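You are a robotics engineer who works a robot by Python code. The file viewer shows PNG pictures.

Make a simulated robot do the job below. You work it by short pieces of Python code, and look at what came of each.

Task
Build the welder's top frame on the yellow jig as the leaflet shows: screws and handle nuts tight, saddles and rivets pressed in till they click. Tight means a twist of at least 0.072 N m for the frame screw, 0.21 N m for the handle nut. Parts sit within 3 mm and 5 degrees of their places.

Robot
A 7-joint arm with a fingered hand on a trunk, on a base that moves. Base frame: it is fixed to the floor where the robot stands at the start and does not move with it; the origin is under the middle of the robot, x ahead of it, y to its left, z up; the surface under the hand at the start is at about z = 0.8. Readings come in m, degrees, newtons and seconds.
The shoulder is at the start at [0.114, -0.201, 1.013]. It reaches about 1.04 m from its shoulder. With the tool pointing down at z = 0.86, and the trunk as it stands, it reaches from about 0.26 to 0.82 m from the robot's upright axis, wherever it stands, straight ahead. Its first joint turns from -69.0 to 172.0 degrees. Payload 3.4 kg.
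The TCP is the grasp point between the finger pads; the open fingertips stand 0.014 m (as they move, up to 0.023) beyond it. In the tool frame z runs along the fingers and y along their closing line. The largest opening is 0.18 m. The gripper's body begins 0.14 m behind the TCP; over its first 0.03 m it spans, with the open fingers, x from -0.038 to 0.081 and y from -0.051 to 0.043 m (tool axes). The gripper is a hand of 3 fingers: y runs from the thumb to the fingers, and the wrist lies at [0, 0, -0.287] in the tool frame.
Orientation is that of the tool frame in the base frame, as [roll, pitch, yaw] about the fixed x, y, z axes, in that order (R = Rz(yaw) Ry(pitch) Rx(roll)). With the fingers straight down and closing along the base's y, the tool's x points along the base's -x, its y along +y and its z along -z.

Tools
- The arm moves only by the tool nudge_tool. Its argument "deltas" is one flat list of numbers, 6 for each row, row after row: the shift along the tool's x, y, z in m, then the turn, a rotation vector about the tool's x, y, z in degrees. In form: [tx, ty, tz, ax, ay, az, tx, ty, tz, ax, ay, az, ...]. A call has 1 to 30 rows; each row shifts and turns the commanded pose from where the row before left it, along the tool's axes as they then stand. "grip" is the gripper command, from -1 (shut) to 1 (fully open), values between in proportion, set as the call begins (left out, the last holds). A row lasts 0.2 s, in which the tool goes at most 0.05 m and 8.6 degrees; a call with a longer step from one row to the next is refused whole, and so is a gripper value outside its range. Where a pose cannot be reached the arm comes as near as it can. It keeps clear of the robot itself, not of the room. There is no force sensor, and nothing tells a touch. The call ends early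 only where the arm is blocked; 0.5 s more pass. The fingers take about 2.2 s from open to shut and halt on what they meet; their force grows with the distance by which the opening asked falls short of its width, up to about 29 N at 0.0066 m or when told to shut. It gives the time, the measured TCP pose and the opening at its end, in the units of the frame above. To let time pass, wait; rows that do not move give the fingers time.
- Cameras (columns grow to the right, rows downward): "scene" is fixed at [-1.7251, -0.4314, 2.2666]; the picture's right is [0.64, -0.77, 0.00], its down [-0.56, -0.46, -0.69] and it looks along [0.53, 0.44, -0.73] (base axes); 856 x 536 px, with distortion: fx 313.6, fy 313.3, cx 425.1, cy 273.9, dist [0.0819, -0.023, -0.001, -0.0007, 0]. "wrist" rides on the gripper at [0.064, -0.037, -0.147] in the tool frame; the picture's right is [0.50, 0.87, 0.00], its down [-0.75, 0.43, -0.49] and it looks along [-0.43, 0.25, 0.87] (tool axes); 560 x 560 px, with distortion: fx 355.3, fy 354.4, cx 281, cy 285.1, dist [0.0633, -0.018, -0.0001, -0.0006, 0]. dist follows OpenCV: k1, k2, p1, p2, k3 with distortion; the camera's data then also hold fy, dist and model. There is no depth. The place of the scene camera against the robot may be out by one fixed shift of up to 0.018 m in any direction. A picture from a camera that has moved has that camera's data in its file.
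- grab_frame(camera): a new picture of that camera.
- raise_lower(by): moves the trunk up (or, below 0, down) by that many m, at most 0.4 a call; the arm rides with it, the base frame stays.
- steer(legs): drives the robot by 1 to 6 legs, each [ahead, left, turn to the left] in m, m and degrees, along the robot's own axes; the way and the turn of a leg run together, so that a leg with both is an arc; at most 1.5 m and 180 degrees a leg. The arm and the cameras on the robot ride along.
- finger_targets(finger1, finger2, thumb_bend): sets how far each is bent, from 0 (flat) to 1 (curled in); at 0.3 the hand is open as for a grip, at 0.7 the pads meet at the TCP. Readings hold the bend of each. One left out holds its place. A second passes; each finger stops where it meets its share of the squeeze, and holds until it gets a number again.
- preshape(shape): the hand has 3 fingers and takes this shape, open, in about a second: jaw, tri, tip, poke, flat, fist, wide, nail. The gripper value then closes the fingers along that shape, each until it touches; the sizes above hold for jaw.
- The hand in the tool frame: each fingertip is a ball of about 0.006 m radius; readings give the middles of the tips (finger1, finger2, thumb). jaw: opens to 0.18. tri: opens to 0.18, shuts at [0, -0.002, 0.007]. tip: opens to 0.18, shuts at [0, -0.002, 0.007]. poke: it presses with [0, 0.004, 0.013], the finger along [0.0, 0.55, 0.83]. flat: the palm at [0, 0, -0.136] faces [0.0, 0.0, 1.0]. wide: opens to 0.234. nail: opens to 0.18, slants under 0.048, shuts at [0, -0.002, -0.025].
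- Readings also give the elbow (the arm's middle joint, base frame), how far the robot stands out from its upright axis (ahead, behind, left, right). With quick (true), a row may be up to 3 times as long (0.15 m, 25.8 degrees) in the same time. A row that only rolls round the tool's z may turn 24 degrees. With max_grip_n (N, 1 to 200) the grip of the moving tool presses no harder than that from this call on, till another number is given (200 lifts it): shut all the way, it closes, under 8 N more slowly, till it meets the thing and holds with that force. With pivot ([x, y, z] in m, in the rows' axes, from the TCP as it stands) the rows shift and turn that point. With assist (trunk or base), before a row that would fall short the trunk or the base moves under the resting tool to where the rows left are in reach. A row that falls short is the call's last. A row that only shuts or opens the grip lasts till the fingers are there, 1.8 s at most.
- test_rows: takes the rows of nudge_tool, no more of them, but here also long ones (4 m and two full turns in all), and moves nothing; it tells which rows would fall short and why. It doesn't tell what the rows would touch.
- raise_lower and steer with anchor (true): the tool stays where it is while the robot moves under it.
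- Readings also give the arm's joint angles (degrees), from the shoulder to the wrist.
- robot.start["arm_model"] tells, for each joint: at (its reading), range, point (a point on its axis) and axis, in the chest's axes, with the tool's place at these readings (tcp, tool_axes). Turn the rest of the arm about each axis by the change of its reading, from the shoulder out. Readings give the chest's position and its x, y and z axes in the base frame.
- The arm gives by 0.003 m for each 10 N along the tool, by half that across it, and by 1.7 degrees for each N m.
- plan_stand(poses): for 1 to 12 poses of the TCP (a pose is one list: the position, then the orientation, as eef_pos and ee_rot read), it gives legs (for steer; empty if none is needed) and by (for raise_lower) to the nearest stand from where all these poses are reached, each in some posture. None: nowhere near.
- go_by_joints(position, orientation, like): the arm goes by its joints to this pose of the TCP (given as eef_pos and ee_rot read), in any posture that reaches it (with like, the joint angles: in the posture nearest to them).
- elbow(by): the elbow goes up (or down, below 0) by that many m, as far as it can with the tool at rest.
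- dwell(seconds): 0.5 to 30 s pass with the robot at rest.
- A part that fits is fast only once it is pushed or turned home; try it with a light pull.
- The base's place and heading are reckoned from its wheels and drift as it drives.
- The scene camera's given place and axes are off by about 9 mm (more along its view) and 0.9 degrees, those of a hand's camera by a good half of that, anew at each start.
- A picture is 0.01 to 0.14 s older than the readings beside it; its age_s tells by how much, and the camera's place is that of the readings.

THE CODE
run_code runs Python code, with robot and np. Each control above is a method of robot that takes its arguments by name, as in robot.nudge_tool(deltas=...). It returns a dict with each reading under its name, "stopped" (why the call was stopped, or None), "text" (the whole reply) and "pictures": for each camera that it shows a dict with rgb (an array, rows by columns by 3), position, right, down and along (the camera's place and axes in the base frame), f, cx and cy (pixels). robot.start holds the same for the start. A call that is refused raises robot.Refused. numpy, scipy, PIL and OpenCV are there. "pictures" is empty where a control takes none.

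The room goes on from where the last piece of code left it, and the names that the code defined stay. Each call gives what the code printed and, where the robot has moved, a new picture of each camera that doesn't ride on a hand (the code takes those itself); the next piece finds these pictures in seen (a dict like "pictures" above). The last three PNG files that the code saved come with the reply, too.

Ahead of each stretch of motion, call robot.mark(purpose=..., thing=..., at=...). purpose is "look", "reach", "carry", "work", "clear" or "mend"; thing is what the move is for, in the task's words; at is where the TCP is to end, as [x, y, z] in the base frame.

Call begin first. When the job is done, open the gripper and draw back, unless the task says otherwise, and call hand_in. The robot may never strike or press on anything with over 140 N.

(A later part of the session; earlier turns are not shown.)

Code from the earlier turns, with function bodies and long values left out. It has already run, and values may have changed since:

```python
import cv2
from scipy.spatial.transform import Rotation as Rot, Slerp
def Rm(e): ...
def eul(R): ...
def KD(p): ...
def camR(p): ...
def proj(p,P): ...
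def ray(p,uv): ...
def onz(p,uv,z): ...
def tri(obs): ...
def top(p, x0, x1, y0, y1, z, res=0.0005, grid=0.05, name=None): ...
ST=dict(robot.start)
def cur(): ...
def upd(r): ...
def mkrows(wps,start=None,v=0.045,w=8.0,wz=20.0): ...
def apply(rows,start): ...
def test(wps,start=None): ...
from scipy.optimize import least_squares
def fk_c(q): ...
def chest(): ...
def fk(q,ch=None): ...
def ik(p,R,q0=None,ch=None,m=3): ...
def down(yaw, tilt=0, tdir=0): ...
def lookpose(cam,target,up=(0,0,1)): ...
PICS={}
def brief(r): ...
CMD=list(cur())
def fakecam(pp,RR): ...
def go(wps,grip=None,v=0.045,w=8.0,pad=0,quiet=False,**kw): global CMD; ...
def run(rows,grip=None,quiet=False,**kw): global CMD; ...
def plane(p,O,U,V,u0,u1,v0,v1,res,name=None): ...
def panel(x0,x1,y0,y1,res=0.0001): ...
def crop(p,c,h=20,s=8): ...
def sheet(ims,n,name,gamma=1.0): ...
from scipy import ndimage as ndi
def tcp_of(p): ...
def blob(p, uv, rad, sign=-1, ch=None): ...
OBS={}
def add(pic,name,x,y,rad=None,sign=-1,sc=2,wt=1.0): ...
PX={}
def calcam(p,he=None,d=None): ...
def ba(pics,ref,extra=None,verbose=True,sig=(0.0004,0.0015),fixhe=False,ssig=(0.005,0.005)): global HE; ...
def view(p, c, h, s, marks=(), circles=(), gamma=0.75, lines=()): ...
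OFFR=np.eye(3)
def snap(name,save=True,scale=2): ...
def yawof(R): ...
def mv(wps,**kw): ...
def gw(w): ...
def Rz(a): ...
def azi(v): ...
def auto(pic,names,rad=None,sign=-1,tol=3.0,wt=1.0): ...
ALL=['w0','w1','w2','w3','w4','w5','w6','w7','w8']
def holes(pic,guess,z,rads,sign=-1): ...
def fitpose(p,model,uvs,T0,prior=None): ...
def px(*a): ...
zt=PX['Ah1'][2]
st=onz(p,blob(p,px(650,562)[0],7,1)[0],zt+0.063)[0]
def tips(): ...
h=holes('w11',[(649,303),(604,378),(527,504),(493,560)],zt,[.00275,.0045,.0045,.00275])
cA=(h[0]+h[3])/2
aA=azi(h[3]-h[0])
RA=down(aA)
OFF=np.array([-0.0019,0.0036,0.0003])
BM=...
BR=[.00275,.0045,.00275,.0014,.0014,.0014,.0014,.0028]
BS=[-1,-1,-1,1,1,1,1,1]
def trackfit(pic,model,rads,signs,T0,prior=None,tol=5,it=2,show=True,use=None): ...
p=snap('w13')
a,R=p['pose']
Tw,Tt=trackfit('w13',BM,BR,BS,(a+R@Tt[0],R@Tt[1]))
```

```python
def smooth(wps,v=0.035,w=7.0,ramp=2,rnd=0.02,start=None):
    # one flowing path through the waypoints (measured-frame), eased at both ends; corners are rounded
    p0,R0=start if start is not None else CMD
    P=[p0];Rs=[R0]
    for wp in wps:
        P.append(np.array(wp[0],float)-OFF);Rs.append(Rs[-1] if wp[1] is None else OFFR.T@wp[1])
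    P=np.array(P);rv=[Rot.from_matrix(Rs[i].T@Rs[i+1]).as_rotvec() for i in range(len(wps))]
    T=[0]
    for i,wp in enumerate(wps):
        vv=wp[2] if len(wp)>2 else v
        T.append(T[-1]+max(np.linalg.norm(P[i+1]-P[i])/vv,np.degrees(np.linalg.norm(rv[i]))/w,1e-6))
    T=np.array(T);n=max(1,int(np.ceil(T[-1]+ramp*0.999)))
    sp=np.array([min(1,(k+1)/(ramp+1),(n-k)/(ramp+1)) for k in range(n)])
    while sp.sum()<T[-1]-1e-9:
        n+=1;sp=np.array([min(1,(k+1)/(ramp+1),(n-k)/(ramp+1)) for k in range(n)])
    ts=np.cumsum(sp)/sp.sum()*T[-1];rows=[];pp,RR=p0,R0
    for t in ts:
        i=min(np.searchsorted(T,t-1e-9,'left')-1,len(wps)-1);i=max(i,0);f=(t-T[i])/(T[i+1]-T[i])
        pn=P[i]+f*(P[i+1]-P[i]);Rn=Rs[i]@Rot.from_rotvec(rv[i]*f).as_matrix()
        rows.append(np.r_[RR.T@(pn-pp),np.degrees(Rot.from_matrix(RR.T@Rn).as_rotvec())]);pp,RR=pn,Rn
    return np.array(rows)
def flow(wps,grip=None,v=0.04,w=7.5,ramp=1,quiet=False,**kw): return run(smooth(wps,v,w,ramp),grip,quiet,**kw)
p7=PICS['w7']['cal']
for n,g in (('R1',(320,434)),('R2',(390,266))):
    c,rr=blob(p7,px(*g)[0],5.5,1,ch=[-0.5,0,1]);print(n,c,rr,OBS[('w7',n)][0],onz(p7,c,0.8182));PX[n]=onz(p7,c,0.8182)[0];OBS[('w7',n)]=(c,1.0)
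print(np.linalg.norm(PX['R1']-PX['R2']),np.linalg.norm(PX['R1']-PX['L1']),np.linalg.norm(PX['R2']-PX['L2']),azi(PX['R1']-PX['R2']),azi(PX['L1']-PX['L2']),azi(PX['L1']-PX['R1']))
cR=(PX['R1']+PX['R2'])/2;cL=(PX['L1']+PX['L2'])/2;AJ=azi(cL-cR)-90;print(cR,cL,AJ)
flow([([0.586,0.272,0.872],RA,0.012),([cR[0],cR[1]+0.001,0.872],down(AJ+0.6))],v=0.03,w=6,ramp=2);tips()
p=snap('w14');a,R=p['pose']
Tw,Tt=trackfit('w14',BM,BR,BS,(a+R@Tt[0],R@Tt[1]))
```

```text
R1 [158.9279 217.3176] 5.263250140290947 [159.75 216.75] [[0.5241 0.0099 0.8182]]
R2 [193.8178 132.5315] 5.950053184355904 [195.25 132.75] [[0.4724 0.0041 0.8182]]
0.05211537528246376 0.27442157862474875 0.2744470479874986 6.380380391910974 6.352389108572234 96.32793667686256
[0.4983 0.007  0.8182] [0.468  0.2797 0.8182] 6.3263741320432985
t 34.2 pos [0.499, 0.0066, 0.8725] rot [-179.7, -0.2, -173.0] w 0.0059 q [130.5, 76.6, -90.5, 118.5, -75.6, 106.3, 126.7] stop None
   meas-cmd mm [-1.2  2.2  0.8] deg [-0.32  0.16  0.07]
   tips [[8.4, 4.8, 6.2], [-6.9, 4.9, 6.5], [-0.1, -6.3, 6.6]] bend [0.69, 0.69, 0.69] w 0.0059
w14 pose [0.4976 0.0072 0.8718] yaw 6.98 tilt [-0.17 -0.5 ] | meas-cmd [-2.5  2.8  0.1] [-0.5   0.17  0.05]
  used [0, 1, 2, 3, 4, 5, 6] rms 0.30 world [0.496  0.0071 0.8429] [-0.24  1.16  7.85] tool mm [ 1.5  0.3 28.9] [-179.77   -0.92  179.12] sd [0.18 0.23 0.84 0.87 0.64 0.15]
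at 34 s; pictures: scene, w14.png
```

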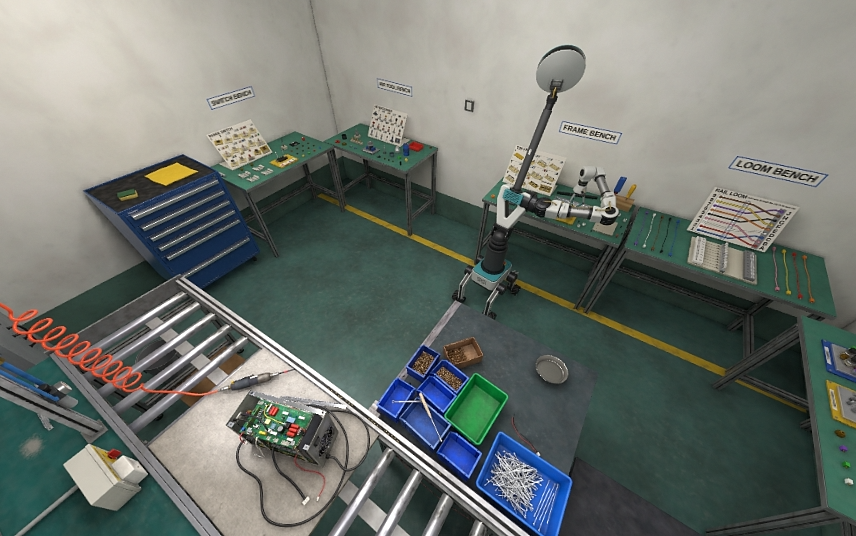

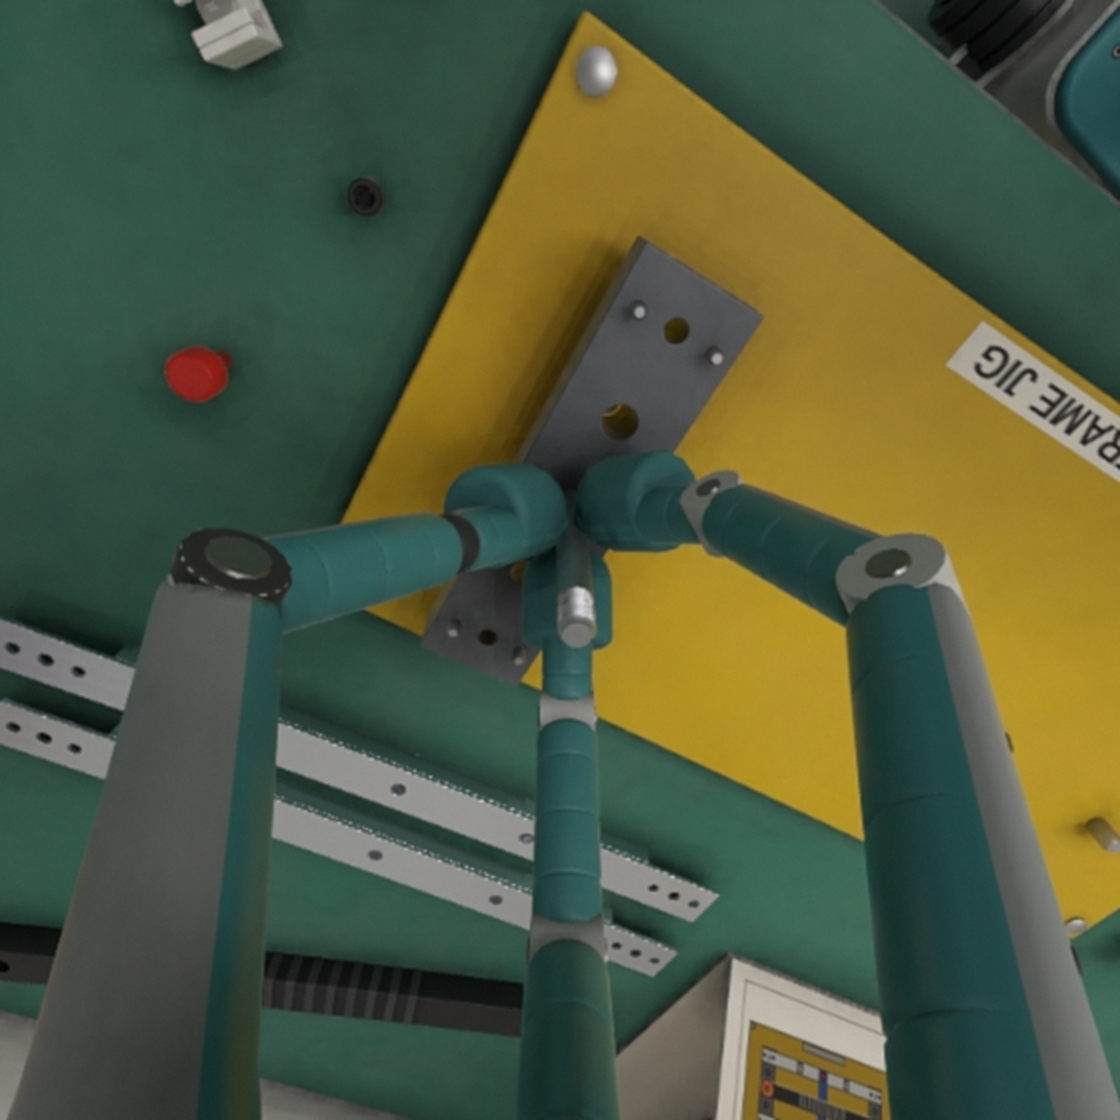

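```python
def corner(pic,name,x,y,wt=0.7):
    g=cv2.cvtColor(PICS[pic]['rgb'],cv2.COLOR_RGB2GRAY).astype(np.float32)
    uv=px(x,y)[0];c=cv2.cornerSubPix(g,uv.astype(np.float32).reshape(1,1,2),(4,4),(-1,-1),(3,30,0.01)).ravel().astype(float)
    if np.linalg.norm(c-uv)>1.8: print('corner far',pic,name,c-uv);c=uv;wt=0.4
    OBS[(pic,name)]=(c,wt)
for n,x,y in [('T1',807,171),('T2',772,227),('T3',1069,423),('T4',1106,382)]: corner('w7',n,x,y)
for n,x,y in [('T1',984,322),('T2',947,364),('J4',586,10)]: corner('w14',n,x,y)
add('w14','C4',596,71,wt=0.5);add('w14','C1',1076,927,wt=0.4);add('w14','lf',732,955,wt=0.3)
for n,x,y,r_ in [('r1i',12,648,3.3),('r1h',45,659,3.3),('r1g',78,671,3.3),('r2i',13,727,3),('r2h',45,737,3),('r2g',75,748,3),('r1e',398,789,3.3),('r2e',375,854,3),('r2d',496,900,2.8),('r1c',653,888,2),('r1b',674,895,2),('r1a',693,903,2),('r2c',616,945,2),('r2b',636,952,2),('r2a',655,960,2)]: add('w14',n,x,y,r_)
add('w14','s1',366,196,8);add('w0','s1',692,340,4);add('w7','s1',72,12,wt=0.2)
for k in ('w11','w12','w13'): auto(k,['r1a','r2a','nut1','BH2'],tol=4)
auto('w11',['r1b','BH1','Bh1','Bh2','nut2'],tol=4);auto('w11',['L1','Bstud'],0.003,1)
add('w12','C1',624,693,wt=0.4);add('w12','C2',1062,806,wt=0.4);add('w13','C1',623,679,wt=0.4);add('w13','C2',1047,789,wt=0.4)
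ALL+=['w11','w12','w13','w14']
names=ba(ALL,2,sig=(0.0007,0.002))
for n in ['Ah1','Ah2','L1','L2','R1','R2','J1','J3','J4','T1','T2','s1']+['r1'+c for c in 'abcdefghi']+['r2'+c for c in 'abcdefghi']: print(n,PX[n])
```

```text
corner far w7 T2 [-1.0046 -1.5042]
r1a [0.1 2.2] r 4.9/3.9 ; r2a [0.3 2.4] r 5.0/4.0 ; nut1 [0.4 1.3] r 3.5/3.1 ; BH2 [0.7 1.4] r 3.2/4.2 ; 
r1a [0.7 3.1] r 6.6/5.1 ; out r2a
nut1 [0.6 1.6] r 3.9/3.6 ; BH2 [0.6 1.3] r 3.5/4.7 ; 
r1a [0.9 2.8] r 6.2/4.8 ; r2a [1.4 3.2] r 6.4/4.9 ; nut1 [0.7 0.7] r 3.8/3.5 ; BH2 [0.9 0.5] r 3.4/4.6 ; 
r1b [-0.1  1.8] r 5.7/4.0 ; BH1 [0.6 1.4] r 3.5/4.4 ; Bh1 [0.6 1.3] r 2.2/2.8 ; Bh2 [0.5 1.4] r 1.9/2.5 ; nut2 [0.6 1.4] r 2.5/2.5 ; 
L1 [0.3 1.3] r 3.6/4.1 ; Bstud [0.6 1.8] r 2.8/3.4 ; 
HE mm [ 6.69 -4.1  -4.33] deg [ 0.03 -0.1   0.16] sd [0.91 0.79 2.23] [0.1  0.13 0.17]
stands [0, 1] [[-1.93 -1.3  -0.03]
 [ 1.62  1.37  0.01]]
w0 rms 0.34 [-0.04 -0.03 -0.13 -0.12 -0.03 -0.  ] [('lf', 1.6)]
w1 rms 0.31 [ 0.03  0.03  0.65 -0.01 -0.02  0.  ] []
w2 rms 0.49 [ 0.03 -0.24 -0.92  0.02  0.03 -0.  ] []
w3 rms 0.34 [ 0.03  0.58 -0.11  0.05  0.04 -0.01] []
w4 rms 0.38 [-0.68 -0.29  0.04 -0.02  0.03  0.04] [('Ac4', 1.1)]
w5 rms 0.18 [-0.3   0.17  0.72  0.03  0.06  0.06] []
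w6 rms 0.22 [-0.71  1.38  0.1   0.03  0.01  0.02] []
w7 rms 0.37 [-0.03 -0.15 -0.27  0.02 -0.03 -0.09] [('lf', 1.0)]
w8 rms 0.34 [ 0.62  0.1   0.46 -0.02 -0.01  0.05] [('lf', 1.1)]
w11 rms 0.07 [ 0.08 -0.4  -0.3  -0.05 -0.06 -0.04] []
w12 rms 0.07 [ 0.43 -0.44 -0.3  -0.01 -0.02 -0.01] []
w13 rms 0.09 [ 0.52 -0.3   0.23 -0.01 -0.   -0.05] []
w14 rms 0.23 [-0.06  0.12 -0.18  0.02  0.03  0.05] []
Ah1 [0.6043 0.2307 0.8141]
Ah2 [0.6027 0.3352 0.8143]
L1 [0.4935 0.2824 0.8184]
L2 [0.4418 0.2766 0.8185]
R1 [0.5237 0.0097 0.8179]
R2 [0.4721 0.0039 0.8168]
J1 [0.546  0.3414 0.8057]
J3 [ 0.5877 -0.0361  0.8058]
J4 [ 0.4048 -0.0568  0.807 ]
T1 [0.3918 0.0792 0.8038]
T2 [0.4056 0.0818 0.8007]
s1 [ 0.4706 -0.0804  0.8064]
r1a [0.6353 0.1854 0.8071]
r1b [0.6367 0.1745 0.807 ]
r1c [0.6384 0.1635 0.8069]
r1d [0.6466 0.0978 0.8074]
r1e [0.6546 0.0382 0.8074]
r1f [ 0.6623 -0.0214  0.8074]
r1g [ 0.6709 -0.0869  0.8077]
r1h [ 0.6718 -0.0978  0.8081]
r1i [ 0.6737 -0.1087  0.808 ]
r2a [0.6785 0.198  0.8073]
r2b [0.6797 0.187  0.8072]
r2c [0.681  0.1761 0.8072]
r2d [0.6882 0.1103 0.8075]
r2e [0.6947 0.0505 0.8077]
r2f [ 0.7011 -0.0093  0.8078]
r2g [ 0.7087 -0.0749  0.8079]
r2h [ 0.7098 -0.086   0.808 ]
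r2i [ 0.711  -0.0969  0.808 ]
at 34 s; pictures: none, as the robot has not moved
```

```python
def rel(dp=(0,0,0),dR=None,about=None,base=None):
    # commanded pose after a world shift dp and world turn dR about the point 'about' (measured frame)
    p,R=base if base is not None else CMD
    p=p+OFF
    if dR is not None:
        ab=p if about is None else np.array(about);p=ab+dR@(p-ab);R=dR@R
    return p+np.array(dp,float),OFFR@R
p=PICS['w14']['cal'];a,R=p['pose']
OBS_=px((678,330),(620,422),(487,637),(639,312),(716,357),(454,630),(519,658),(576,632))
uv=[blob(p,u,r_*355/0.19,s_)[0] for u,r_,s_ in zip(OBS_[:7],BR,BS)]+[OBS_[7]]
t,Rb,e,sd=fitpose(p,BM,uv,Tw,[0.01]*3+[0.1]*3);print(t,eul(Rb),e.round(2).tolist(),sd)
Tt=(R.T@(t-a),R.T@Rb);print(Tt[0],eul(Tt[1]))
R1=onz(PICS['w7']['cal'],OBS[('w7','R1')][0],0.8184)[0];R2=onz(PICS['w7']['cal'],OBS[('w7','R2')][0],0.8184)[0];PX['R1'],PX['R2']=R1,R2
cR=(R1+R2)/2;cL=(PX['L1']+PX['L2'])/2;AJ=azi(cL-cR)-90;print(cR,cL,AJ,np.linalg.norm(cR-cL))
bot=t+Rb@[0,0,-0.016];print('bottom',bot)
dR=Rz(AJ)@Rb.T;print(np.degrees(Rot.from_matrix(dR).as_rotvec()))
pp,RR=rel([cR[0]-bot[0],cR[1]-bot[1],0.8205-bot[2]],dR,bot)
flow([(pp,RR,0.005)],ramp=0);tips()
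p=snap('w15')
```

```text
[0.4955 0.0074 0.8418] [-0.7643  0.1914  7.6724] [[-0.07, 0.26], [-0.62, -0.9], [-0.01, 0.29], [0.35, 0.08], [0.09, -0.05], [0.31, -0.05], [-0.11, -0.03], [-0.05, 0.04]] [0.0001 0.0001 0.0002 0.0025 0.002  0.0014]
[0.0019 0.0006 0.0298] [179.6844   0.075  179.3497]
[0.4976 0.0069 0.8184] [0.4676 0.2795 0.8185] 6.278748752693161 0.2742236876867087
bottom [0.4955 0.0072 0.8258]
[ 0.7819 -0.0972 -1.3949]
t 35.0 pos [0.5007, 0.0062, 0.8659] rot [179.3, 0.1, -174.5] w 0.0058 q [129.8, 77.4, -90.7, 118.4, -75.9, 105.0, 127.2] stop None
   meas-cmd mm [-1.6  2.8 -0.5] deg [-0.07  0.07 -0.03]
   tips [[6.8, 6.0, 7.0], [-6.5, 4.3, 6.9], [-0.1, -6.3, 6.6]] bend [0.69, 0.69, 0.69] w 0.0058
w15 pose [0.5008 0.0068 0.8673] yaw 5.48 tilt [-0.02  0.55] | meas-cmd [-1.5  3.4  1. ] [-0.23  0.13 -0.05]
at 35 s; pictures: scene, w15.png
```

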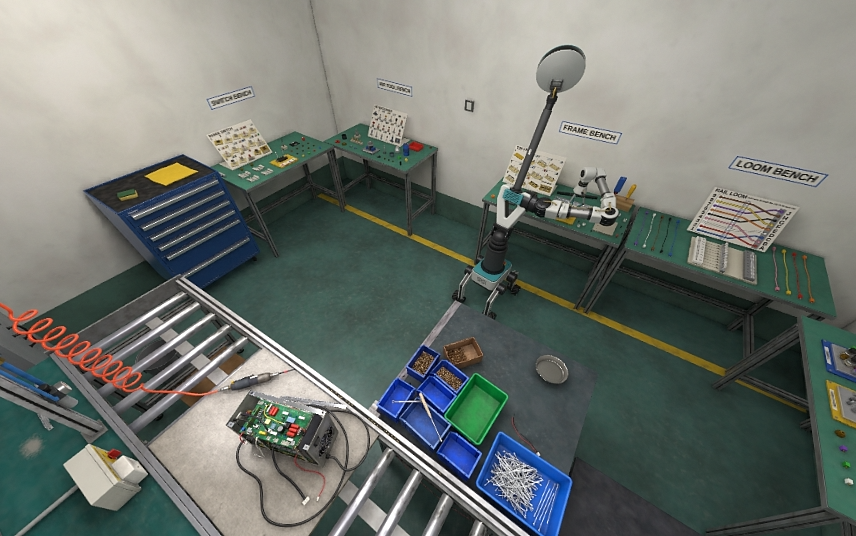

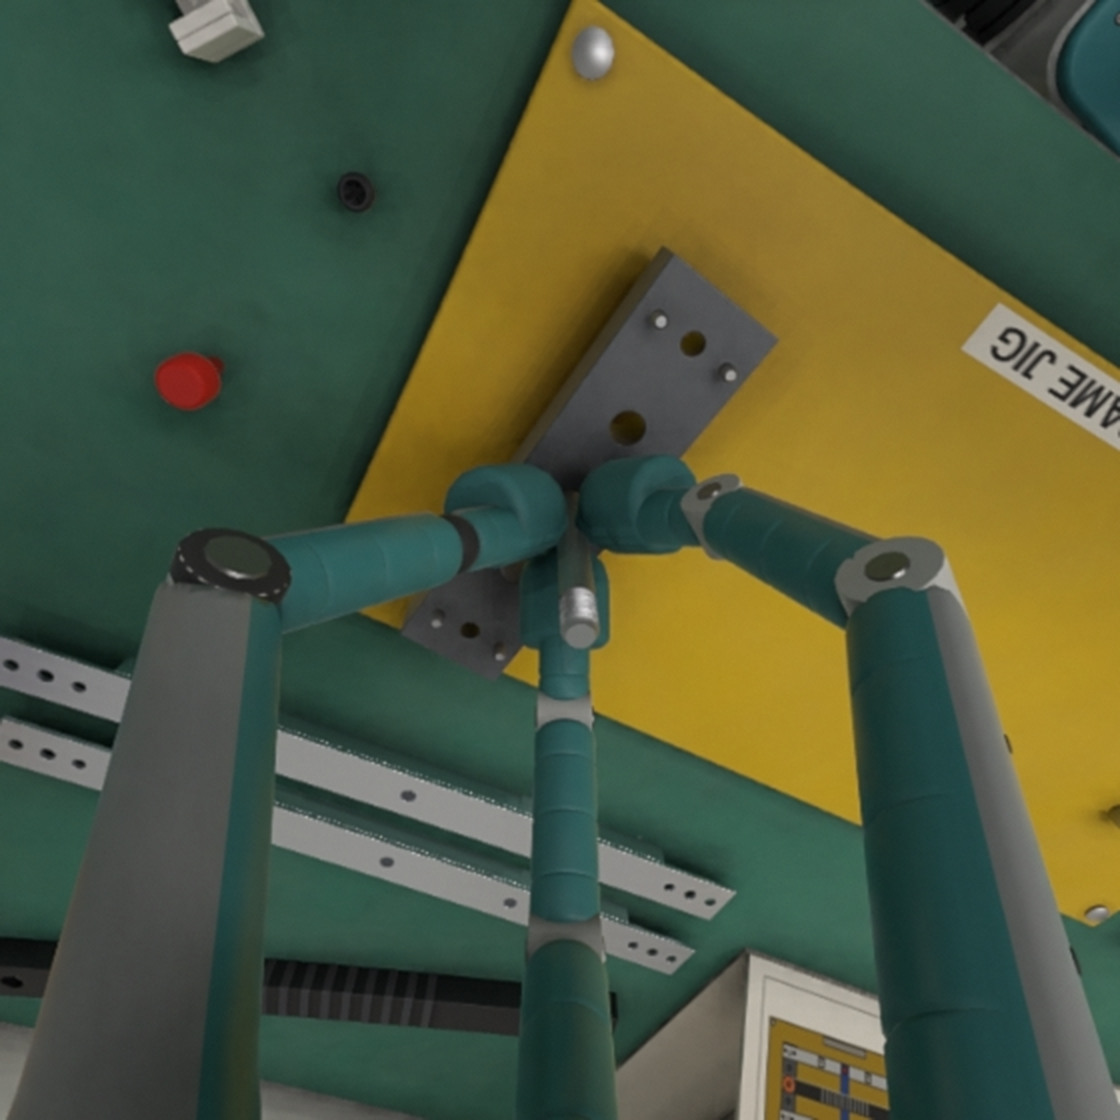

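```python
def track_from(pic,ref,names,h=7,tol=8):
    # carry observations over from a like picture by warped template matching
    p=calcam(PICS[pic]);q=PICS[ref].get('cal') or calcam(PICS[ref]);n_ok=[]
    for n in names:
        if (ref,n) not in OBS or n not in PX: continue
        P=onz(q,OBS[(ref,n)][0],PX[n][2])[0];uv=proj(p,P)[0]
        if not (h<uv[0]<559-h and h<uv[1]<559-h): continue
        S=3;xs=np.arange(-h,h+1e-6,1/S);X,Y=np.meshgrid(uv[0]+xs,uv[1]+xs)
        w=proj(q,onz(p,np.c_[X.ravel(),Y.ravel()],P[2])).reshape(len(xs),len(xs),2).astype(np.float32)
        T=cv2.remap(q['rgb'],w[...,0],w[...,1],cv2.INTER_CUBIC,borderMode=cv2.BORDER_REPLICATE)
        xs2=np.arange(-h-tol,h+tol+1e-6,1/S);X,Y=np.meshgrid(uv[0]+xs2,uv[1]+xs2)
        I=cv2.remap(p['rgb'],X.astype(np.float32),Y.astype(np.float32),cv2.INTER_CUBIC,borderMode=cv2.BORDER_REPLICATE)
        m=cv2.matchTemplate(I,T,cv2.TM_CCOEFF_NORMED);iy,ix=np.unravel_index(m.argmax(),m.shape)
        if m.max()<0.85 or not(0<ix<m.shape[1]-1 and 0<iy<m.shape[0]-1): continue
        sub=lambda a,b,c:0.5*(a-c)/(a-2*b+c-1e-12)
        d=np.array([ix+sub(*m[iy,ix-1:ix+2]),iy+sub(*m[iy-1:iy+2,ix])])/S-tol
        OBS[(pic,n)]=(uv+d,OBS[(ref,n)][1]);n_ok.append(n)
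    return n_ok
def loc(pic,ref=None,sig=(0.001,0.003),show=True):
    # refine the picture's pose against mapped features; with ref, the features are tracked from that picture
    P0=PICS[pic];ns=None
    if ref is not None:
        ns=track_from(pic,ref,[k[1] for k in list(OBS) if k[0]==ref and k[1] not in MOVED]);q=PICS[ref]['cal']
        X=np.array([onz(q,OBS[(ref,n)][0],PX[n][2])[0] for n in ns])
    else:
        ns=[k[1] for k in OBS if k[0]==pic and k[1] in PX];X=np.array([PX[n] for n in ns])
    uv=np.array([OBS[(pic,n)][0] for n in ns]);wt=np.array([OBS[(pic,n)][1] for n in ns])
    f=lambda d:np.r_[((proj(calcam(P0,None,d),X)-uv)*wt[:,None]/0.2).ravel(),d[:3]/sig[0],d[3:]/sig[1]]
    s=least_squares(f,np.zeros(6),x_scale=0.001,loss='soft_l1',f_scale=1.5);c=calcam(P0,None,s.x);P0['cal']=c
    e=np.linalg.norm(proj(c,X)-uv,axis=1)
    if show: print('  loc',pic,len(ns),'feat, med %.2f'%np.median(e),'corr',np.round(s.x*np.r_[[1000]*3,[57.3]*3],2),'true-cmd',np.round((c['pose'][0]-P0['cmd'][0])*1000,1),[(n,round(float(x),1)) for n,x in zip(ns,e) if x>1])
    return c
MOVED={'Ah1','Ah2','AH1','AH2','Astud','Ac1','Ac2','Ac3','Ac4'}
p=loc('w15','w14');a,R=p['pose']
g=px((693,343),(628,427),(470,630),(660,321),(730,374),(436,622),(500,656),(579,633))
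uv=[blob(p,u,r_*355/0.19,s_)[0] for u,r_,s_ in zip(g[:7],BR,BS)]+[g[7]]
t,Rb,e,sd=fitpose(p,BM,uv,(a+R@Tt[0],R@Tt[1]),[0.01]*3+[0.2]*3);print(t,eul(Rb),e.round(2).tolist(),sd)
Tt=(R.T@(t-a),R.T@Rb);print(Tt[0],eul(Tt[1]));print('bottom',t+Rb@[0,0,-0.016],cR)
```

```text
loc w15 20 feat, med 0.10 corr [-0.51 -0.09 -1.32 -0.04 -0.07  0.09] true-cmd [-2.   3.3 -0.4] []
[0.4986 0.0071 0.8363] [-0.6293 -0.6063 -0.0309] [[-0.14, 0.17], [-0.11, 0.03], [-0.02, 0.29], [0.24, -0.1], [-0.03, -0.15], [0.18, -0.23], [-0.09, -0.03], [-0.02, 0.05]] [0.0001 0.0001 0.0002 0.0025 0.002  0.0014]
[0.0017 0.0003 0.0297] [ 178.8568    0.5567 -174.4104]
bottom [0.4988 0.0069 0.8203] [0.4976 0.0069 0.8184]
at 35 s; pictures: none, as the robot has not moved
```

```python
import time
def blockfit(pic,Tt,span=12):
    p=PICS[pic].get('cal') or calcam(PICS[pic]);a,R=p['pose'];g=p['rgb'].astype(np.float32).mean(2);g=cv2.GaussianBlur(g,(0,0),1.2)
    best=None
    for dy in np.arange(-span,span+.1,0.5):
        for dz in (-0.002,0,0.002):
            T=(a+R@Tt[0]+[0,0,dz],Rz(dy)@R@Tt[1]);uv=proj(p,T[0]+BM[:7]@T[1].T)
            sc=(ndi.map_coordinates(g,uv.T[::-1],order=1)*np.array(BS[:7])).sum()
            if best is None or sc>best[0]: best=(sc,T)
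    return trackfit(p,BM,BR,BS,best[1],prior=[0.005]*3+[0.012,0.012,0.1],use=[0,2,3,4,5,6,7])
r=robot.grab_frame(camera='wrist');print(r.keys(),r.get('time'))
p=snap('w16',False);p=loc('w16','w14');Tw,Tt2=blockfit('w16',Tt)
time.sleep(0.5)
p=snap('w16',False);p=loc('w16','w14');Tw,Tt2=blockfit('w16',Tt)
```

```text
dict_keys(['stopped', 'text', 'taken', 'pictures']) None
w16 pose [0.5008 0.0068 0.8673] yaw 5.48 tilt [-0.02  0.55] | meas-cmd [-1.5  3.4  1. ] [-0.23  0.13 -0.05]
  loc w16 20 feat, med 0.10 corr [-0.51 -0.1  -1.32 -0.04 -0.07  0.09] true-cmd [-2.   3.3 -0.4] []
  used [0, 2, 3, 4, 5, 6, 7] rms 0.13 world [0.4986 0.007  0.8365] [-1.14 -0.39  0.03] tool mm [ 1.7  0.2 29.5] [ 178.35    0.34 -174.47] sd [0.09 0.09 0.22 0.14 0.11 0.08]
w16 pose [0.5008 0.0068 0.8673] yaw 5.48 tilt [-0.02  0.55] | meas-cmd [-1.5  3.4  1. ] [-0.23  0.13 -0.05]
  loc w16 20 feat, med 0.10 corr [-0.51 -0.1  -1.32 -0.04 -0.07  0.09] true-cmd [-2.   3.3 -0.4] []
  used [0, 2, 3, 4, 5, 6, 7] rms 0.13 world [0.4986 0.007  0.8365] [-1.14 -0.38  0.04] tool mm [ 1.7  0.2 29.5] [ 178.34    0.33 -174.47] sd [0.09 0.09 0.22 0.14 0.11 0.08]
at 35 s; pictures: none, as the robot has not moved
```

```python
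Tt=Tt2;t,Rb=Tw;bot=t+Rb@[0,0,-0.016]
pp,RR=rel([cR[0]-bot[0],cR[1]-bot[1],0.8195-bot[2]],Rz(AJ-eul(Rb)[2]),bot)
flow([(pp,RR,0.005)],w=3,ramp=1);tips()
p=snap('w17',False);p=loc('w17','w14');Tw,Tt=blockfit('w17',Tt);print('bottom',Tw[0]+Tw[1]@[0,0,-0.016],cR,AJ)
```

```text
t 36.3 pos [0.4994, 0.005, 0.8672] rot [179.6, 0.3, -168.4] w 0.0061 q [129.3, 77.5, -90.1, 118.6, -76.0, 105.1, 121.2] stop None
   meas-cmd mm [-1.7  1.2  1.9] deg [-0.34 -0.19 -0.18]
   tips [[7.8, 4.9, 7.1], [-6.6, 4.8, 7.0], [-0.1, -6.3, 6.6]] bend [0.69, 0.69, 0.69] w 0.0061
w17 pose [0.4988 0.0071 0.8664] yaw 11.75 tilt [-0.08  0.34] | meas-cmd [-2.3  3.3  1.1] [-0.44  0.1  -0.03]
  loc w17 13 feat, med 0.13 corr [ 0.22 -0.28 -0.82  0.02 -0.1   0.01] true-cmd [-2.1  3.1  0.3] []
  used [0, 2, 3, 4, 5, 6, 7] rms 0.15 world [0.4974 0.0069 0.836 ] [-1.58 -1.1   9.56] tool mm [ 1.6  0.2 29.6] [ 178.06    1.02 -177.81] sd [0.09 0.1  0.22 0.14 0.11 0.08]
bottom [0.4978 0.0065 0.82  ] [0.4976 0.0069 0.8184] 6.278748752693161
at 36 s; pictures: scene
```

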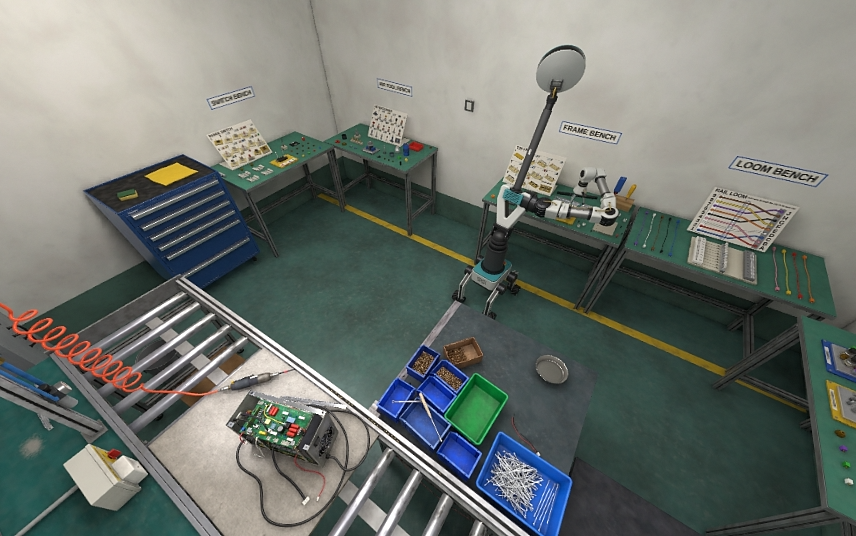

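```python
def dwell(s): return upd(robot.dwell(seconds=s))
dwell(0.6);tips()
p=snap('w18',False);p=loc('w18','w14');Tw,Tt=blockfit('w18',Tt);print('bottom',Tw[0]+Tw[1]@[0,0,-0.016],cR,AJ,ST['time'])
```

```text
tips [[7.8, 4.9, 7.1], [-6.6, 4.8, 7.0], [0.4, -7.3, 7.1]] bend [0.69, 0.69, 0.69] w 0.0055
w18 pose [0.4988 0.007  0.8663] yaw 11.74 tilt [-0.1   0.37] | meas-cmd [-2.3  3.2  1. ] [-0.42  0.12 -0.04]
  loc w18 13 feat, med 0.13 corr [ 0.19 -0.29 -0.83  0.04 -0.11  0.02] true-cmd [-2.1  2.9  0.2] []
  used [0, 2, 3, 4, 5, 6] rms 0.15 world [0.4973 0.0068 0.8359] [-0.84 -0.49  8.58] tool mm [ 1.7  0.3 29.6] [ 178.76    0.42 -176.83] sd [0.12 0.2  0.62 0.6  0.52 0.15]
bottom [0.4975 0.0066 0.8199] [0.4976 0.0069 0.8184] 6.278748752693161 36.9
at 37 s; pictures: scene
```

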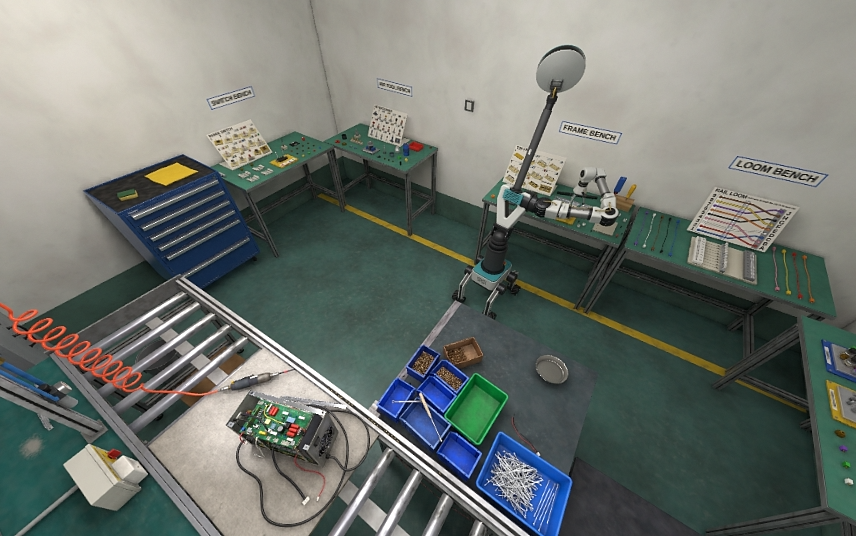

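```python
pp,RR=rel([0.0001,0.0002,-0.0005],Rz(-2.2))
flow([(pp,RR,0.005),(pp+[0,0,-0.005],RR,0.0017),(pp+[0,0,-0.0145],RR,0.004)],w=1.2,ramp=0);tips()
p=snap('w19');p=loc('w19','w14');Tw,Tt=blockfit('w19',Tt);print('bottom',Tw[0]+Tw[1]@[0,0,-0.016],cR,AJ,ST['time'])
```

```text
t 38.8 pos [0.4999, 0.0072, 0.854] rot [179.4, 0.2, -170.4] w 0.006 q [127.8, 78.0, -90.5, 119.3, -77.1, 103.7, 123.1] stop None
   meas-cmd mm [-1.3  3.2  3.7] deg [-0.16 -0.05  0.03]
   tips [[7.7, 4.9, 6.6], [-6.9, 4.2, 6.7], [0.4, -7.3, 7.1]] bend [0.69, 0.69, 0.69] w 0.006
w19 pose [0.5003 0.0061 0.8528] yaw 9.63 tilt [-0.    0.44] | meas-cmd [-0.9  2.1  2.4] [-0.35  0.06  0.06]
  loc w19 14 feat, med 0.09 corr [-1.04  1.15 -0.15  0.02 -0.07  0.03] true-cmd [-2.   3.2  2.3] []
  used [0, 2, 3, 4, 5, 6, 7] rms 0.15 world [0.4976 0.0069 0.8239] [-0.28 -0.08  6.41] tool mm [ 1.8 -0.2 28.7] [ 179.28   -0.03 -176.74] sd [0.09 0.1  0.22 0.14 0.11 0.08]
bottom [0.4976 0.0069 0.8079] [0.4976 0.0069 0.8184] 6.278748752693161 38.8
at 39 s; pictures: scene, w19.png
```

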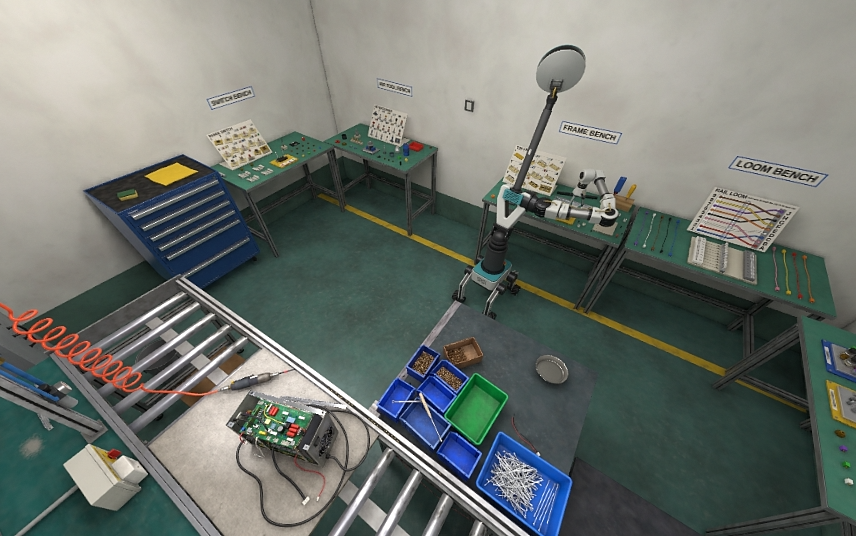

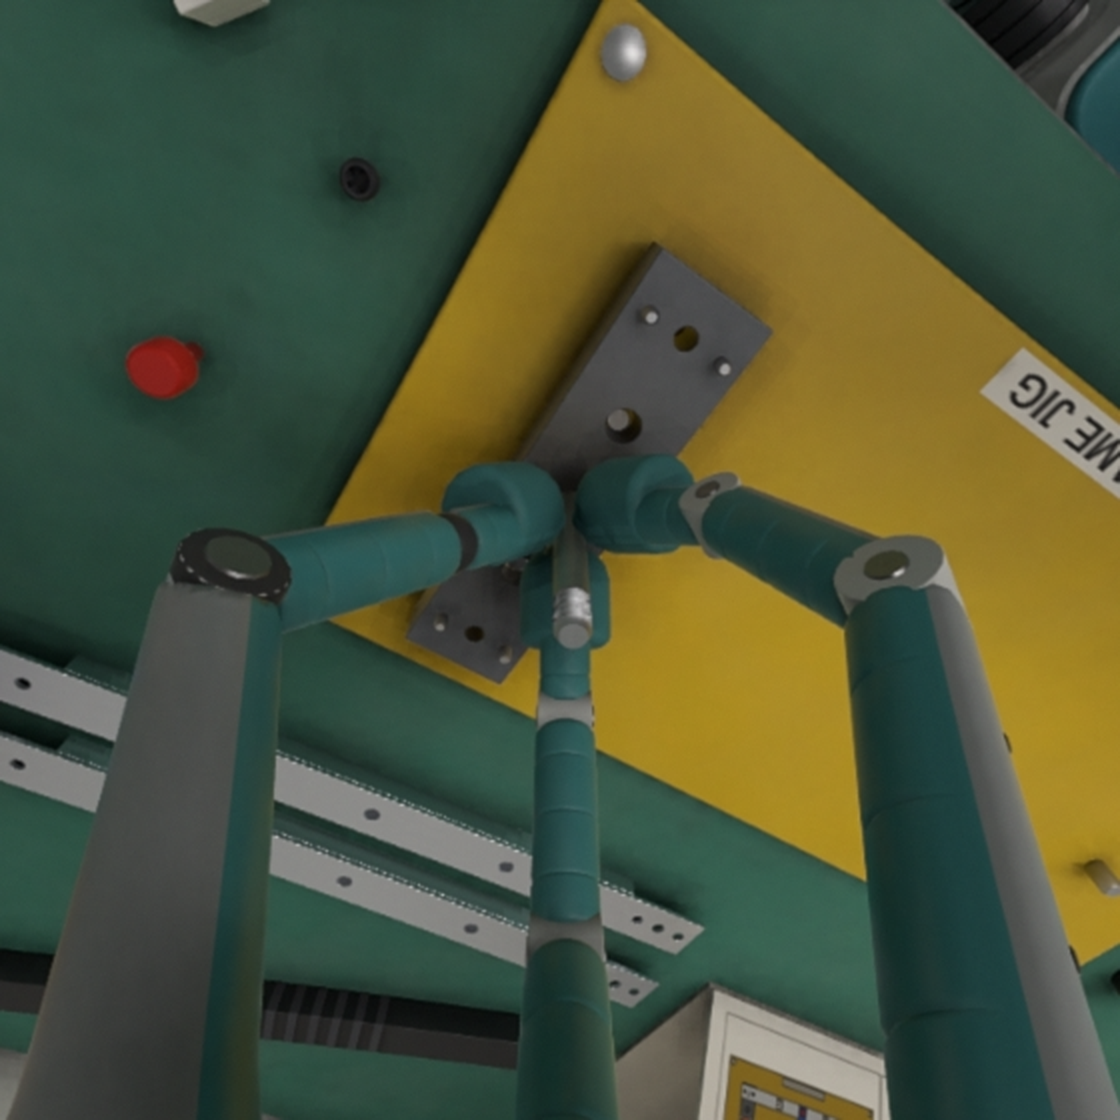

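```python
BLK_R=Tw
cB=(PX['Bh1']+PX['Bh2']+PX['BH1']+PX['BH2'])/4;aB=azi(PX['Bh2']-PX['Bh1']);print(cB,aB,PX['Bstud']);RB=down(aB)
OFF=np.array([-0.002,0.0034,0.0003])
here=CMD[0]+OFF
wps=[([here[0],here[1],0.915],None,0.03),([0.43,0.30,0.93],down(70)),([cB[0],cB[1],0.905],RB)]
test([(np.array(w[0])-OFF,w[1]) for w in wps]+[([cB[0],cB[1],0.84],RB),([cB[0],cB[1],0.88],RB),([0.468,0.28,0.87],down(186.3))]);
```

```text
[0.3605 0.4602 0.8133] 104.1301929584808 [0.3605 0.4601 0.877 ]
every row is in reach
fingertips at the last pose, as now bent (base frame): [[0.474, 0.279, 0.863], [0.46, 0.278, 0.863], [0.466, 0.29, 0.863]]
at 39 s; pictures: scene
```

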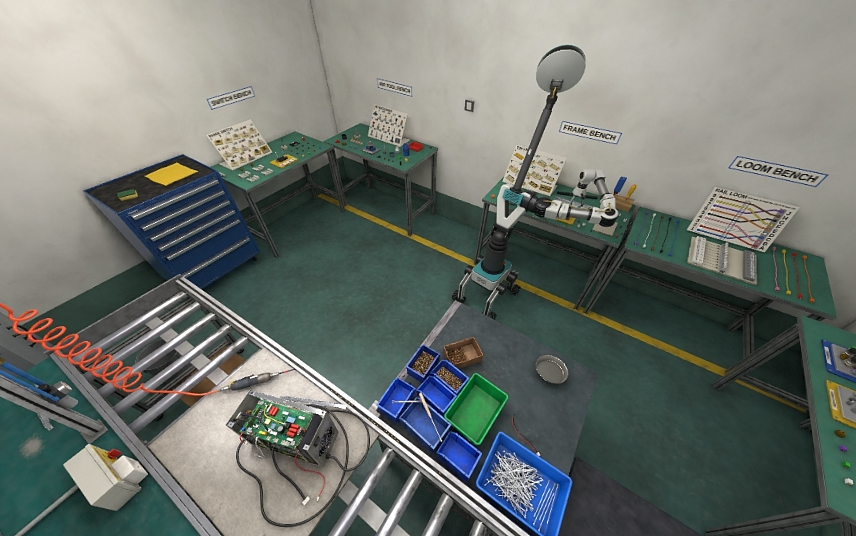

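```python
robot.mark(purpose='clear',thing='end block',at=[float(here[0]),float(here[1]),0.915])
run(np.zeros((1,6)),grip=gw(0.024),quiet=True);tips()
robot.mark(purpose='reach',thing='second end block',at=[float(cB[0]),float(cB[1]),0.84])
flow(wps,v=0.048,w=8)
p=snap('w20');tips()
```

```text
tips [[14.9, 9.2, 7.7], [-15.8, 8.8, 6.8], [-0.5, -17.7, 7.2]] bend [0.65, 0.65, 0.64] w 0.0255
t 43.5 pos [0.3615, 0.4605, 0.9045] rot [179.9, -0.1, -76.0] w 0.0257 q [133.4, 1.5, -81.0, 109.6, -63.7, 90.6, 96.0] stop None
   meas-cmd mm [-1.   3.7 -0.2] deg [-0.12  0.07 -0.13]
w20 pose [0.3601 0.4606 0.9035] yaw 103.91 tilt [ 0.18 -0.29] | meas-cmd [-2.4  3.8 -1.2] [-0.29 -0.18 -0.22]
   tips [[14.9, 9.2, 7.7], [-15.8, 8.8, 6.8], [0.4, -18.2, 6.7]] bend [0.65, 0.65, 0.64] w 0.0257
at 43 s; pictures: scene, w20.png
```

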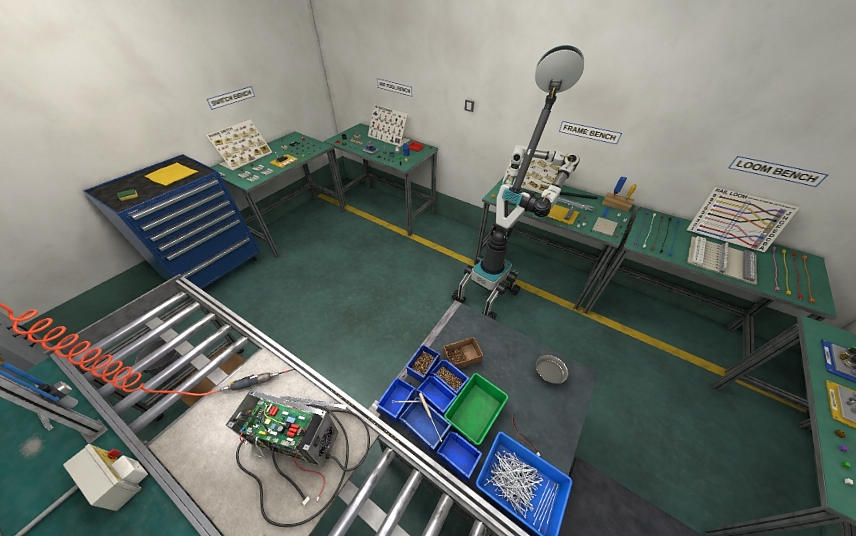

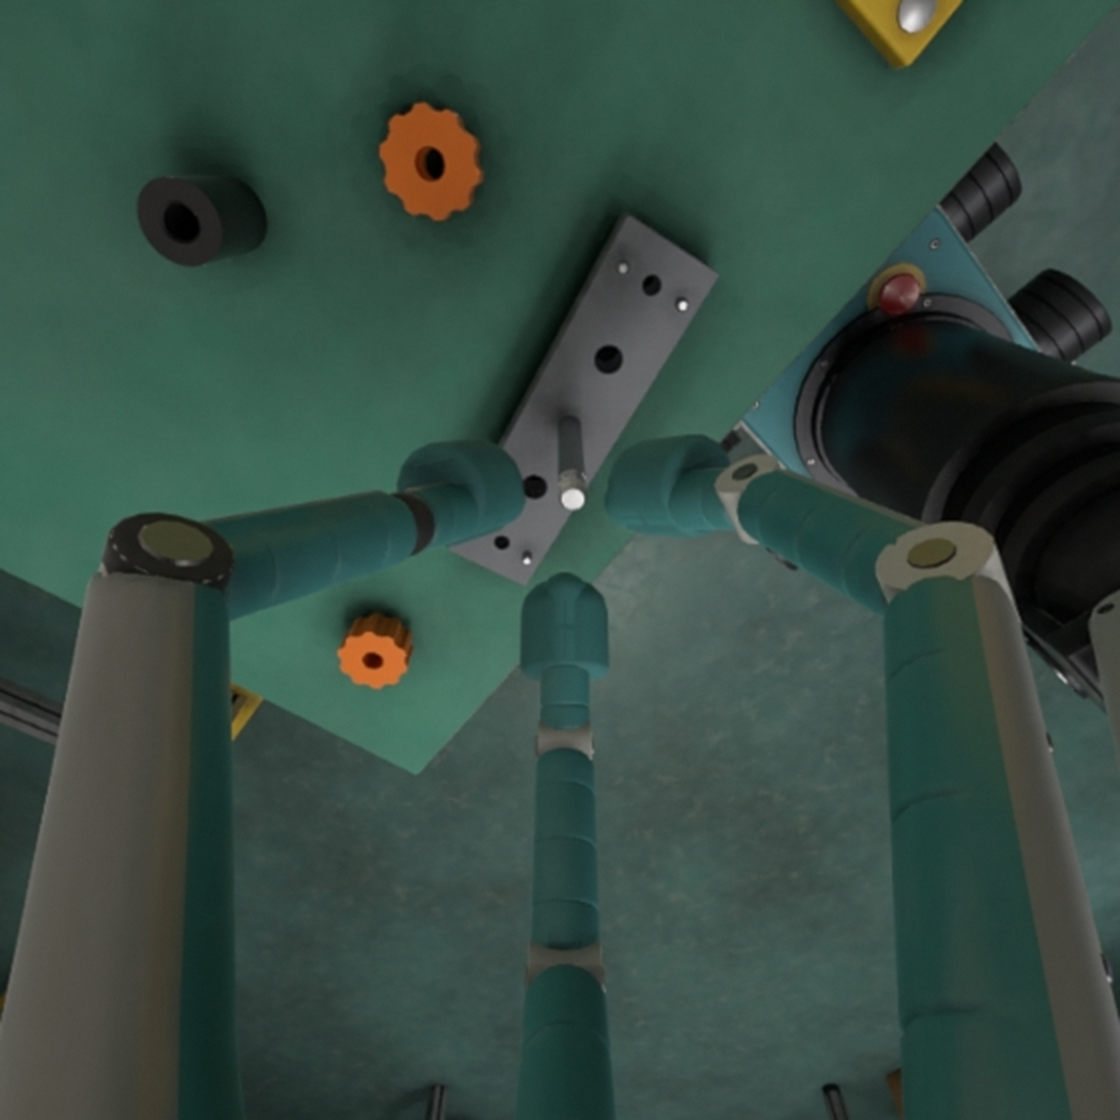

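```python
for n,x,y,r_ in [('Bh1',652,285,4.5),('BH1',609,358,7),('Bh2',502,542,3.5),('sp2',181,221,9)]: add('w20',n,x,y,r_)
add('w20','Bstud',573,497,5,1);add('w20','nut2',373,660,4.5);add('w20','nut1',431,163,wt=0.5);add('w20','C2',917,12,wt=0.2)
Tw,Tt=trackfit('w20',BM,BR,BS,(cB,Rz(aB)))
pp,RR=rel(Tw[0]-PICS['w20']['pose'][0]);pp[2]=0.845;pp[:2]=(pp[:2]+cB[:2])/2;print(pp)
flow([(pp,RB,0.03)],grip=gw(0.02))
run(np.zeros((1,6)),grip=gw(0.004),max_grip_n=6);tips()
p=snap('w21',False);Tw,Tt=trackfit('w21',BM,BR,BS,Tw)
t=np.array(ST['fingertips'])
if abs(np.linalg.norm(t[:,:2],axis=1)-0.008).max()<0.0025:
    robot.mark(purpose='carry',thing='second end block',at=[float(cL[0]),float(cL[1]),0.853])
    flow([(pp+[0,0,0.012],RB,0.006)],ramp=0);tips()
    p=snap('w22');Tw,Tt=blockfit('w22',Tt)
```

```text
used [0, 1, 2, 3, 4, 5, 6, 7] rms 0.85 world [0.3616 0.4565 0.8138] [ -0.12  -0.12 104.58] tool mm [ 3.8 -0.2 89.7] [179.98   0.44 179.33] sd [0.14 0.1  0.44 0.16 0.18 0.12]
[0.3612 0.4581 0.845 ]
t 44.9 pos [0.3622, 0.4582, 0.8446] rot [-179.9, 0.0, -76.0] w 0.0208 q [129.1, 1.2, -86.0, 113.5, -69.6, 85.9, 98.2] stop None
   meas-cmd mm [-1.   3.5 -0.1] deg [ 0.02 -0.1  -0.13]
t 46.1 pos [0.3623, 0.458, 0.8446] rot [-179.9, 0.0, -76.0] w 0.0092 q [129.2, 1.2, -86.1, 113.6, -69.6, 85.9, 98.2] stop None
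   meas-cmd mm [-0.9  3.3 -0.1] deg [ 0.02 -0.1  -0.13]
   tips [[7.9, 4.1, 7.2], [-7.7, 4.0, 5.8], [-0.2, -7.8, 6.3]] bend [0.69, 0.69, 0.68] w 0.0092
w21 pose [0.3611 0.4601 0.8449] yaw 103.87 tilt [0.15 0.03] | meas-cmd [-2.1  5.4  0.2] [ 0.03 -0.15 -0.26]
  used [0, 1, 2, 3, 4, 5, 6, 7] rms 0.67 world [0.3616 0.4589 0.8152] [  0.54  -0.14 104.36] tool mm [ 1.3 -0.1 29.7] [-179.32    0.15  179.51] sd [0.1  0.09 0.23 0.11 0.14 0.08]
t 47.1 pos [0.3634, 0.4584, 0.8572] rot [-179.9, 0.0, -76.0] w 0.0092 q [129.9, 1.5, -85.0, 112.9, -68.5, 86.8, 97.7] stop None
   meas-cmd mm [0.2 3.7 0.5] deg [ 0.02 -0.1  -0.13]
   tips [[7.9, 4.1, 7.2], [-7.7, 4.0, 5.8], [-0.2, -7.8, 6.3]] bend [0.69, 0.69, 0.68] w 0.0092
w22 pose [0.3612 0.4602 0.8561] yaw 103.86 tilt [ 0.18 -0.01] | meas-cmd [-2.   5.5 -0.6] [-0.01 -0.18 -0.27]
  used [0, 2, 3, 4, 5, 6, 7] rms 0.09 world [0.3623 0.4592 0.8263] [ -0.77  -0.4  104.34] tool mm [ 1.2 -0.8 29.9] [179.4    0.45 179.53] sd [0.1  0.09 0.22 0.11 0.14 0.08]
at 47 s; pictures: scene, w22.png
```

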